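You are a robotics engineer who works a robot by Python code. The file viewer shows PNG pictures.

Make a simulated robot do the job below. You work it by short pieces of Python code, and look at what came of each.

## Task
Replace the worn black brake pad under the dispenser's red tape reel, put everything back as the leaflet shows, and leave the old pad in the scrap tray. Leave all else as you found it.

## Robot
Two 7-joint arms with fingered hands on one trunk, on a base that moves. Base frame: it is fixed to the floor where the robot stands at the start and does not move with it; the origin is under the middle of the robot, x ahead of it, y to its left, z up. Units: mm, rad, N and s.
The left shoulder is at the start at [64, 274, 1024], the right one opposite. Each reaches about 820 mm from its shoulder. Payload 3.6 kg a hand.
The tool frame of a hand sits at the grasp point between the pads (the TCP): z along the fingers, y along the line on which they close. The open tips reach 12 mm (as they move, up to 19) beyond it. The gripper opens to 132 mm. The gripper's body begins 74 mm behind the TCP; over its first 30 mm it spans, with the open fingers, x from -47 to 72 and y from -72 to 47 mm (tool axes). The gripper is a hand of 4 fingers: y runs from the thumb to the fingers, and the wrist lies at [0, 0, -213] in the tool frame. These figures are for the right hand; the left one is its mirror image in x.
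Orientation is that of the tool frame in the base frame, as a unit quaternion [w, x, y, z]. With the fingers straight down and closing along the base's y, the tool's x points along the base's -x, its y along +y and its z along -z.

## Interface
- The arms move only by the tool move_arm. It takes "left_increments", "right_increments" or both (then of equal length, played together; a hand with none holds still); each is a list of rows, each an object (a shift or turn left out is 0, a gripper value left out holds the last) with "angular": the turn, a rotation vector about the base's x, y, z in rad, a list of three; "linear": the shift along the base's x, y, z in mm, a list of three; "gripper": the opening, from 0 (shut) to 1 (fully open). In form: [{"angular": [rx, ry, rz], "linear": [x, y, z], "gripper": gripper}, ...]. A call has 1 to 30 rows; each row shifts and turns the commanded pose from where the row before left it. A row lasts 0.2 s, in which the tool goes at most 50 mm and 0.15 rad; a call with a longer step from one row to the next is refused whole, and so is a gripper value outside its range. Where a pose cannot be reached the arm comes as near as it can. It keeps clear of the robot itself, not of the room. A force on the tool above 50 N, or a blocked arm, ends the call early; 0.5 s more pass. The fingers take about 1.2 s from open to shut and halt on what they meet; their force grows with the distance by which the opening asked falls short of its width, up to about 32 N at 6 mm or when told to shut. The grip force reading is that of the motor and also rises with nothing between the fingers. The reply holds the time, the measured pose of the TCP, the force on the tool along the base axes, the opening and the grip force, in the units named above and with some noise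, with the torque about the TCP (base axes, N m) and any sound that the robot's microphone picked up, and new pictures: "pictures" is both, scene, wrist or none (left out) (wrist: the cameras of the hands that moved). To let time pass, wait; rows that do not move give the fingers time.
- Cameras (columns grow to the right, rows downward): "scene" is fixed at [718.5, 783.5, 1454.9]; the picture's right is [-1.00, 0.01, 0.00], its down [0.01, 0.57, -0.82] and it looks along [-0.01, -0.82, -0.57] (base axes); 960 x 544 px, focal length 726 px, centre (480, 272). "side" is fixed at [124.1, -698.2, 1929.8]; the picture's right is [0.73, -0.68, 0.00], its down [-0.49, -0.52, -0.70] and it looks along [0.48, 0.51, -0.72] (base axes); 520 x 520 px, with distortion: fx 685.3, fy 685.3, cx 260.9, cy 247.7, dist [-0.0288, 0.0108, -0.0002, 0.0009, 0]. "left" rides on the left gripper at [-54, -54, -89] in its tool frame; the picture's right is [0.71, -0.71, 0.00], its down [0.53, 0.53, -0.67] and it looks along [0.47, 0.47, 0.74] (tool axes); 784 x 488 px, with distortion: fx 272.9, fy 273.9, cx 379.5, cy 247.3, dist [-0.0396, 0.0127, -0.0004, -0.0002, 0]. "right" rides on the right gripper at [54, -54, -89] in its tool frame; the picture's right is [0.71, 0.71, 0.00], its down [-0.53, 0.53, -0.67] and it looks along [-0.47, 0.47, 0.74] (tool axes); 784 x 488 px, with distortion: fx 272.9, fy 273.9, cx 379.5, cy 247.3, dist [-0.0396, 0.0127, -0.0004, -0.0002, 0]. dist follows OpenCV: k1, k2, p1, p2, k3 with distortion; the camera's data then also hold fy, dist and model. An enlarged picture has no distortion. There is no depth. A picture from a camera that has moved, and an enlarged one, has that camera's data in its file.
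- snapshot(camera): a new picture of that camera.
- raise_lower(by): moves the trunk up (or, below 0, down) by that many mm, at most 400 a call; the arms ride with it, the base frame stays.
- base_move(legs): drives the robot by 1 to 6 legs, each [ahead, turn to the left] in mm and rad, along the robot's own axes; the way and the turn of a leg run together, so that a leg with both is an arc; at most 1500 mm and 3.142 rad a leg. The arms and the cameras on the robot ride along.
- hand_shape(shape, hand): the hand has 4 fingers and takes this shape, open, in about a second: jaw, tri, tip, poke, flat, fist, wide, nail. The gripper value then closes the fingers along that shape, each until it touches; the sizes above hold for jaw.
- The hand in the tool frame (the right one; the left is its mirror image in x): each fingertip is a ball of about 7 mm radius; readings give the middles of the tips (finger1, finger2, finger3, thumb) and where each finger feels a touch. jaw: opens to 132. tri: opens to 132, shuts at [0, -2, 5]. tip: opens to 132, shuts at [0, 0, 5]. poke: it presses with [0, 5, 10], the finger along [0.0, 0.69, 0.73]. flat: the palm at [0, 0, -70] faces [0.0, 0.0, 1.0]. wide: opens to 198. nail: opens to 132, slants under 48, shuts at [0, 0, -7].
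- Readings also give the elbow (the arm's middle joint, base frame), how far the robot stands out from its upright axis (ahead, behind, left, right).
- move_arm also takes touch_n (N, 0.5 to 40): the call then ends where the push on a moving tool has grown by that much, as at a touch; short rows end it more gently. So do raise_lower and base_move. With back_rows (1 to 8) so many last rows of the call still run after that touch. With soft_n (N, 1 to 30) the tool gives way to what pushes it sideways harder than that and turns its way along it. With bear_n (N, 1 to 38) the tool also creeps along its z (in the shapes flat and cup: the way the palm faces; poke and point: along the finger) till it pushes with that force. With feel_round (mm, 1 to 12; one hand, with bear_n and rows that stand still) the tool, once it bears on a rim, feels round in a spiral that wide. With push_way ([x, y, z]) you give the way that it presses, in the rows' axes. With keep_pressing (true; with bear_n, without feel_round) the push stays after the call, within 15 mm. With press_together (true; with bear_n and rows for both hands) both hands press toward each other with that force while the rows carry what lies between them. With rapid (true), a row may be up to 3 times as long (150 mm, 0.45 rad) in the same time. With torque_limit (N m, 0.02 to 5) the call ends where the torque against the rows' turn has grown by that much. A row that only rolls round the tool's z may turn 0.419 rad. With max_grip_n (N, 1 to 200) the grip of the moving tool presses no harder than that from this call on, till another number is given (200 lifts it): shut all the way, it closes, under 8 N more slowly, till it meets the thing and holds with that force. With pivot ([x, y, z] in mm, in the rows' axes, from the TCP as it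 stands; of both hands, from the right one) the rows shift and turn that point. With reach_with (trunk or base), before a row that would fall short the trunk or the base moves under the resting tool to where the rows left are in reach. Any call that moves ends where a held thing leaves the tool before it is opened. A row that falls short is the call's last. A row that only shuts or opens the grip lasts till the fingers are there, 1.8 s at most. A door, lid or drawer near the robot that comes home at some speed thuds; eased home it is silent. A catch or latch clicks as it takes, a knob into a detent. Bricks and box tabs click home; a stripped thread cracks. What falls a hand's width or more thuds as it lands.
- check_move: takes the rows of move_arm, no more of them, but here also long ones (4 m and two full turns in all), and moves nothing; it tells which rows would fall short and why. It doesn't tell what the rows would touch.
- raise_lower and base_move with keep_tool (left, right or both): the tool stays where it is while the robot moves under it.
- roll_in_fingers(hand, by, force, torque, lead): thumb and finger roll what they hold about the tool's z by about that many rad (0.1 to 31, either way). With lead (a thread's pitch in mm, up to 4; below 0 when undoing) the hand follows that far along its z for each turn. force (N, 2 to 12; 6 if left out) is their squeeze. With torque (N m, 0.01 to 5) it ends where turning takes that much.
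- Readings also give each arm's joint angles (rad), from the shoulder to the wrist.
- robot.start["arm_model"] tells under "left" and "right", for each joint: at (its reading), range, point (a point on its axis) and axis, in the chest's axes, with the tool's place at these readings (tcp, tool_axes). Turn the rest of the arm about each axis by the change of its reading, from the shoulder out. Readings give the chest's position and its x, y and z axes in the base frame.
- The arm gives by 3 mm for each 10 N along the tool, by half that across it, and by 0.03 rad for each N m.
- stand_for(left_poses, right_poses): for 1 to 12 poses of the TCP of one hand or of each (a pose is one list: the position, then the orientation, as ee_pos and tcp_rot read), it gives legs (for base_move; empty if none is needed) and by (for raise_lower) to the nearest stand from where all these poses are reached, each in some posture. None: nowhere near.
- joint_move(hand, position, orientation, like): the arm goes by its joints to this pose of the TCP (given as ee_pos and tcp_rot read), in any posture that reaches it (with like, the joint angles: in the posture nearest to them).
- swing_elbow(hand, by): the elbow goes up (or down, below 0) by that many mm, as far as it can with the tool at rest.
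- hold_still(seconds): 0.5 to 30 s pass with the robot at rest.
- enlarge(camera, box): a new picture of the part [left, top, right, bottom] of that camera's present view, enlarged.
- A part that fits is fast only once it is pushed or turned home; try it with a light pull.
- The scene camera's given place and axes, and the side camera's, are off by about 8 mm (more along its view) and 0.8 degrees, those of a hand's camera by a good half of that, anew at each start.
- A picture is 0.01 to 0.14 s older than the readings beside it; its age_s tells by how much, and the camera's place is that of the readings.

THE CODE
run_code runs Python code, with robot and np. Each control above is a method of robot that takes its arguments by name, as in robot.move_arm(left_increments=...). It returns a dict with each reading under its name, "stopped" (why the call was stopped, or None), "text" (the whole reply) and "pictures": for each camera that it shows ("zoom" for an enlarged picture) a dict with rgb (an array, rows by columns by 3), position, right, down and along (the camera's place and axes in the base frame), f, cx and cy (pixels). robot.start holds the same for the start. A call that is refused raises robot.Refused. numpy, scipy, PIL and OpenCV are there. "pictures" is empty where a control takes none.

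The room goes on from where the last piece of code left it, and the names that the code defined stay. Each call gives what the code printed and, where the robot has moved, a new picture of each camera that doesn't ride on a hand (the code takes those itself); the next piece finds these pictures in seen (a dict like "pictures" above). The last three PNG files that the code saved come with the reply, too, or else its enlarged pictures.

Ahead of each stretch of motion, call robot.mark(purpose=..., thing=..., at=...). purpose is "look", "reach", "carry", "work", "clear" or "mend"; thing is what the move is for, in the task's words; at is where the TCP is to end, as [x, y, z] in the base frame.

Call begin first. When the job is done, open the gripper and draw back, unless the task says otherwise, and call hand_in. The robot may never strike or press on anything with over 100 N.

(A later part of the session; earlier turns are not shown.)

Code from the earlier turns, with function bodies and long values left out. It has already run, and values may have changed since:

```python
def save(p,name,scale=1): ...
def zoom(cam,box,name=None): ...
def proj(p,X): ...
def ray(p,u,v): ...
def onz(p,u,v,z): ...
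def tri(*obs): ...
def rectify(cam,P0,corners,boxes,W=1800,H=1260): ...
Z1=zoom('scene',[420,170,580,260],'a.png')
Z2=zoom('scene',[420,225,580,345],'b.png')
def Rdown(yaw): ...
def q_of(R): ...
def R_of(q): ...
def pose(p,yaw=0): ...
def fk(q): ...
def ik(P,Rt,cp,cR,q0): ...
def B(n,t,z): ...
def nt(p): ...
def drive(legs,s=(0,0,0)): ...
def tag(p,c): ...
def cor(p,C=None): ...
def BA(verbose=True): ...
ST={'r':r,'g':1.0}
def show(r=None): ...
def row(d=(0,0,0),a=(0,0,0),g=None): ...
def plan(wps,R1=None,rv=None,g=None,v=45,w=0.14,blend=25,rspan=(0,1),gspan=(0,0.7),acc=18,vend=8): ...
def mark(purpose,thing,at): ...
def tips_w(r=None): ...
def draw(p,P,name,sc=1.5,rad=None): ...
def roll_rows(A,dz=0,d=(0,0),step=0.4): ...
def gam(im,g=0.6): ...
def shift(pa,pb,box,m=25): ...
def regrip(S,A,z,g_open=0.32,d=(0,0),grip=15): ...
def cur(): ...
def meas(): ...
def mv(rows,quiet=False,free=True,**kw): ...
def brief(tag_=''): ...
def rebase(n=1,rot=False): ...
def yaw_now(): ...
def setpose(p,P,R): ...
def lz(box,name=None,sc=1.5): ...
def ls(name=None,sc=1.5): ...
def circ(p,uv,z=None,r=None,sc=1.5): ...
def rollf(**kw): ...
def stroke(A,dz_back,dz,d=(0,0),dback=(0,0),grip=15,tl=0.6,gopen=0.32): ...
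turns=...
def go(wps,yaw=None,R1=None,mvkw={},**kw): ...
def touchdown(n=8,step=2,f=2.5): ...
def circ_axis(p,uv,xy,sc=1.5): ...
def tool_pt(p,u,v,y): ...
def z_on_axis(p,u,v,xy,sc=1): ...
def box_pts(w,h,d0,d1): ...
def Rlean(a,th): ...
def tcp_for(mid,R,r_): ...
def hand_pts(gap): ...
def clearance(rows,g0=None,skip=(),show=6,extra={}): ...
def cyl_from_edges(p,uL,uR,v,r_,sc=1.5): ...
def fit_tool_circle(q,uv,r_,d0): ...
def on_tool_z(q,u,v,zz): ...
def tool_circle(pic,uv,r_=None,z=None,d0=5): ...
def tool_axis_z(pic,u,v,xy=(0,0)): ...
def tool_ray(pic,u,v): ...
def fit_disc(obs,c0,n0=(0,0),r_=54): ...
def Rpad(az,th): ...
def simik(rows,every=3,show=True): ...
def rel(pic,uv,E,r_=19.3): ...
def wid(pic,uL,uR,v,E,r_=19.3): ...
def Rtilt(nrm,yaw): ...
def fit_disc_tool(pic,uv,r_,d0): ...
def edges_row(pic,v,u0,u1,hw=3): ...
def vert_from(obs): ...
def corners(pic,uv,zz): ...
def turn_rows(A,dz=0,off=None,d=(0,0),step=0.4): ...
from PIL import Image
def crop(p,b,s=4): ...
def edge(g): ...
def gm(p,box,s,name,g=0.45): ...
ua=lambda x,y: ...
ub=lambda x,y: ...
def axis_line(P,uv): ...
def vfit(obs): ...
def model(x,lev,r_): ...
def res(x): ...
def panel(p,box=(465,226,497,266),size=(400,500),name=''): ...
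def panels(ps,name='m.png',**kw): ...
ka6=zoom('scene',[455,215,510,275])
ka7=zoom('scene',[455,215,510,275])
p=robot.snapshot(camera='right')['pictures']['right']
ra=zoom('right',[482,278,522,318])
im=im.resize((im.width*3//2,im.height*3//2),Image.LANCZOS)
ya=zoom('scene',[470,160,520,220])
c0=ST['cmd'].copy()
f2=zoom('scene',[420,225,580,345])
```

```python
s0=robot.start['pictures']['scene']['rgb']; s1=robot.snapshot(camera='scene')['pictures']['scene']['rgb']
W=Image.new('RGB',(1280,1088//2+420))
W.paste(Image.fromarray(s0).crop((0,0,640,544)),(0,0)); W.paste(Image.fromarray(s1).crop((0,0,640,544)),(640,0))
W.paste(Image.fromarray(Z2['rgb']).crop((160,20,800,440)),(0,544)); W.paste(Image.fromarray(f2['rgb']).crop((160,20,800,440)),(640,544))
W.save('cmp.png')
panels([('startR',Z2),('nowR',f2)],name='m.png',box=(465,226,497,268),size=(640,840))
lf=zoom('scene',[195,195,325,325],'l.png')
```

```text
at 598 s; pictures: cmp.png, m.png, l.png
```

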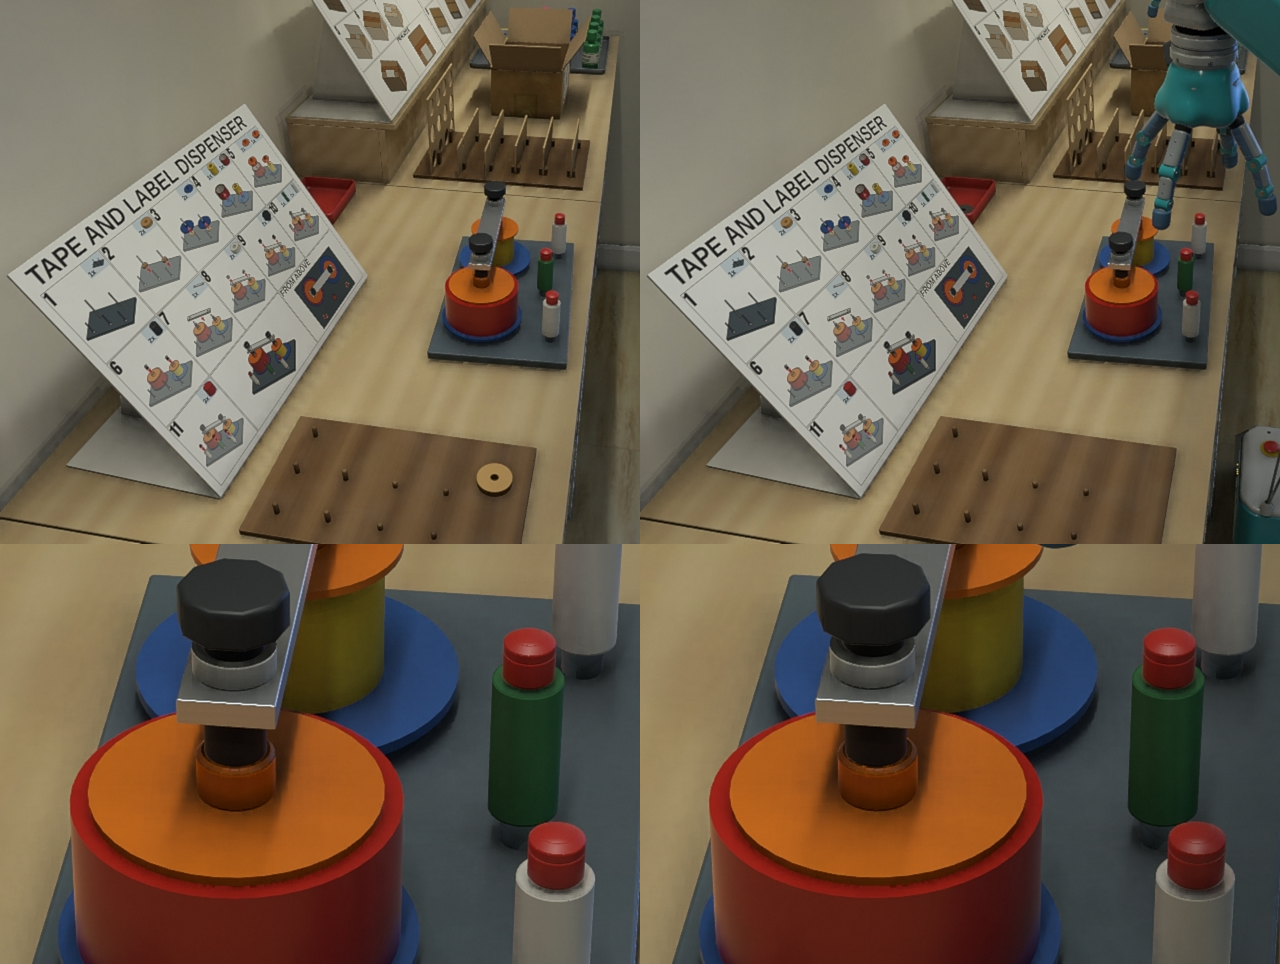

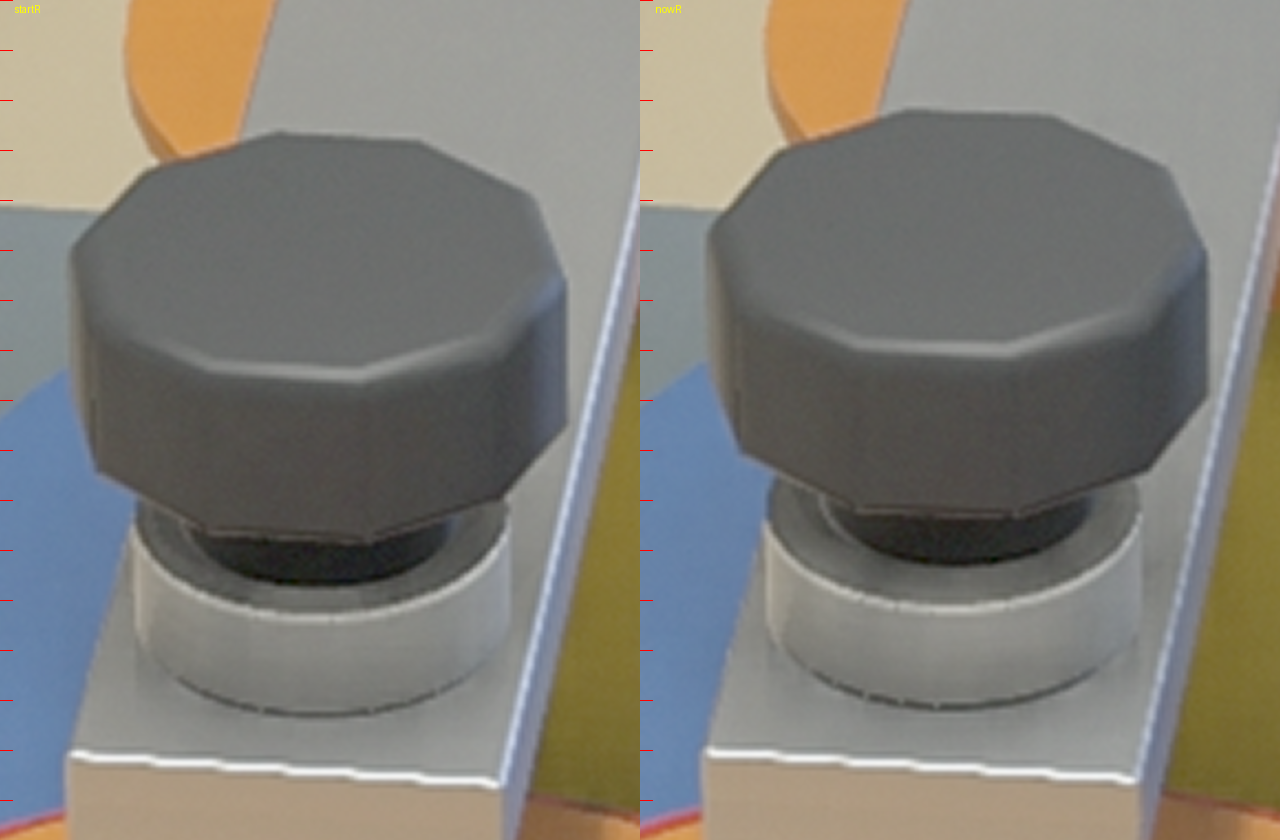

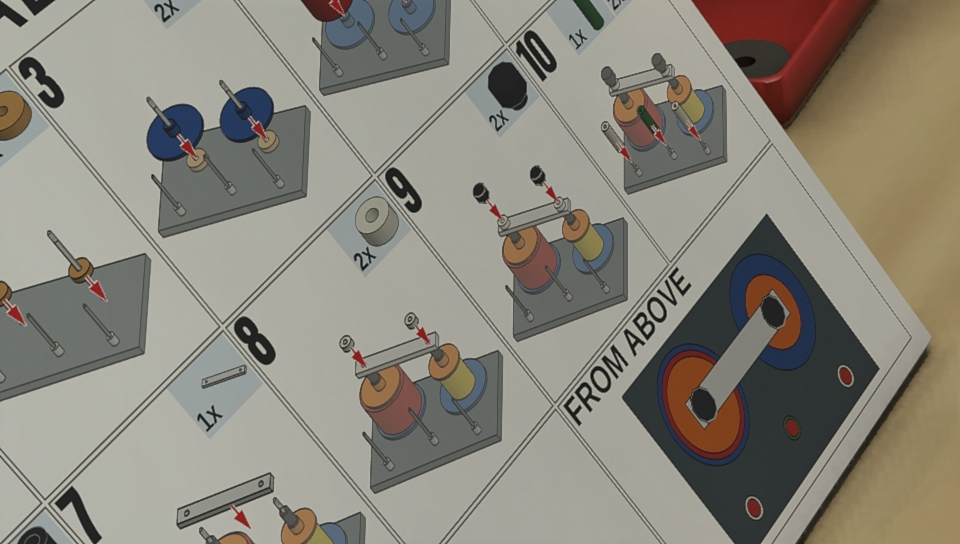

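Request:
hand_in()

```text
Handed in.
```

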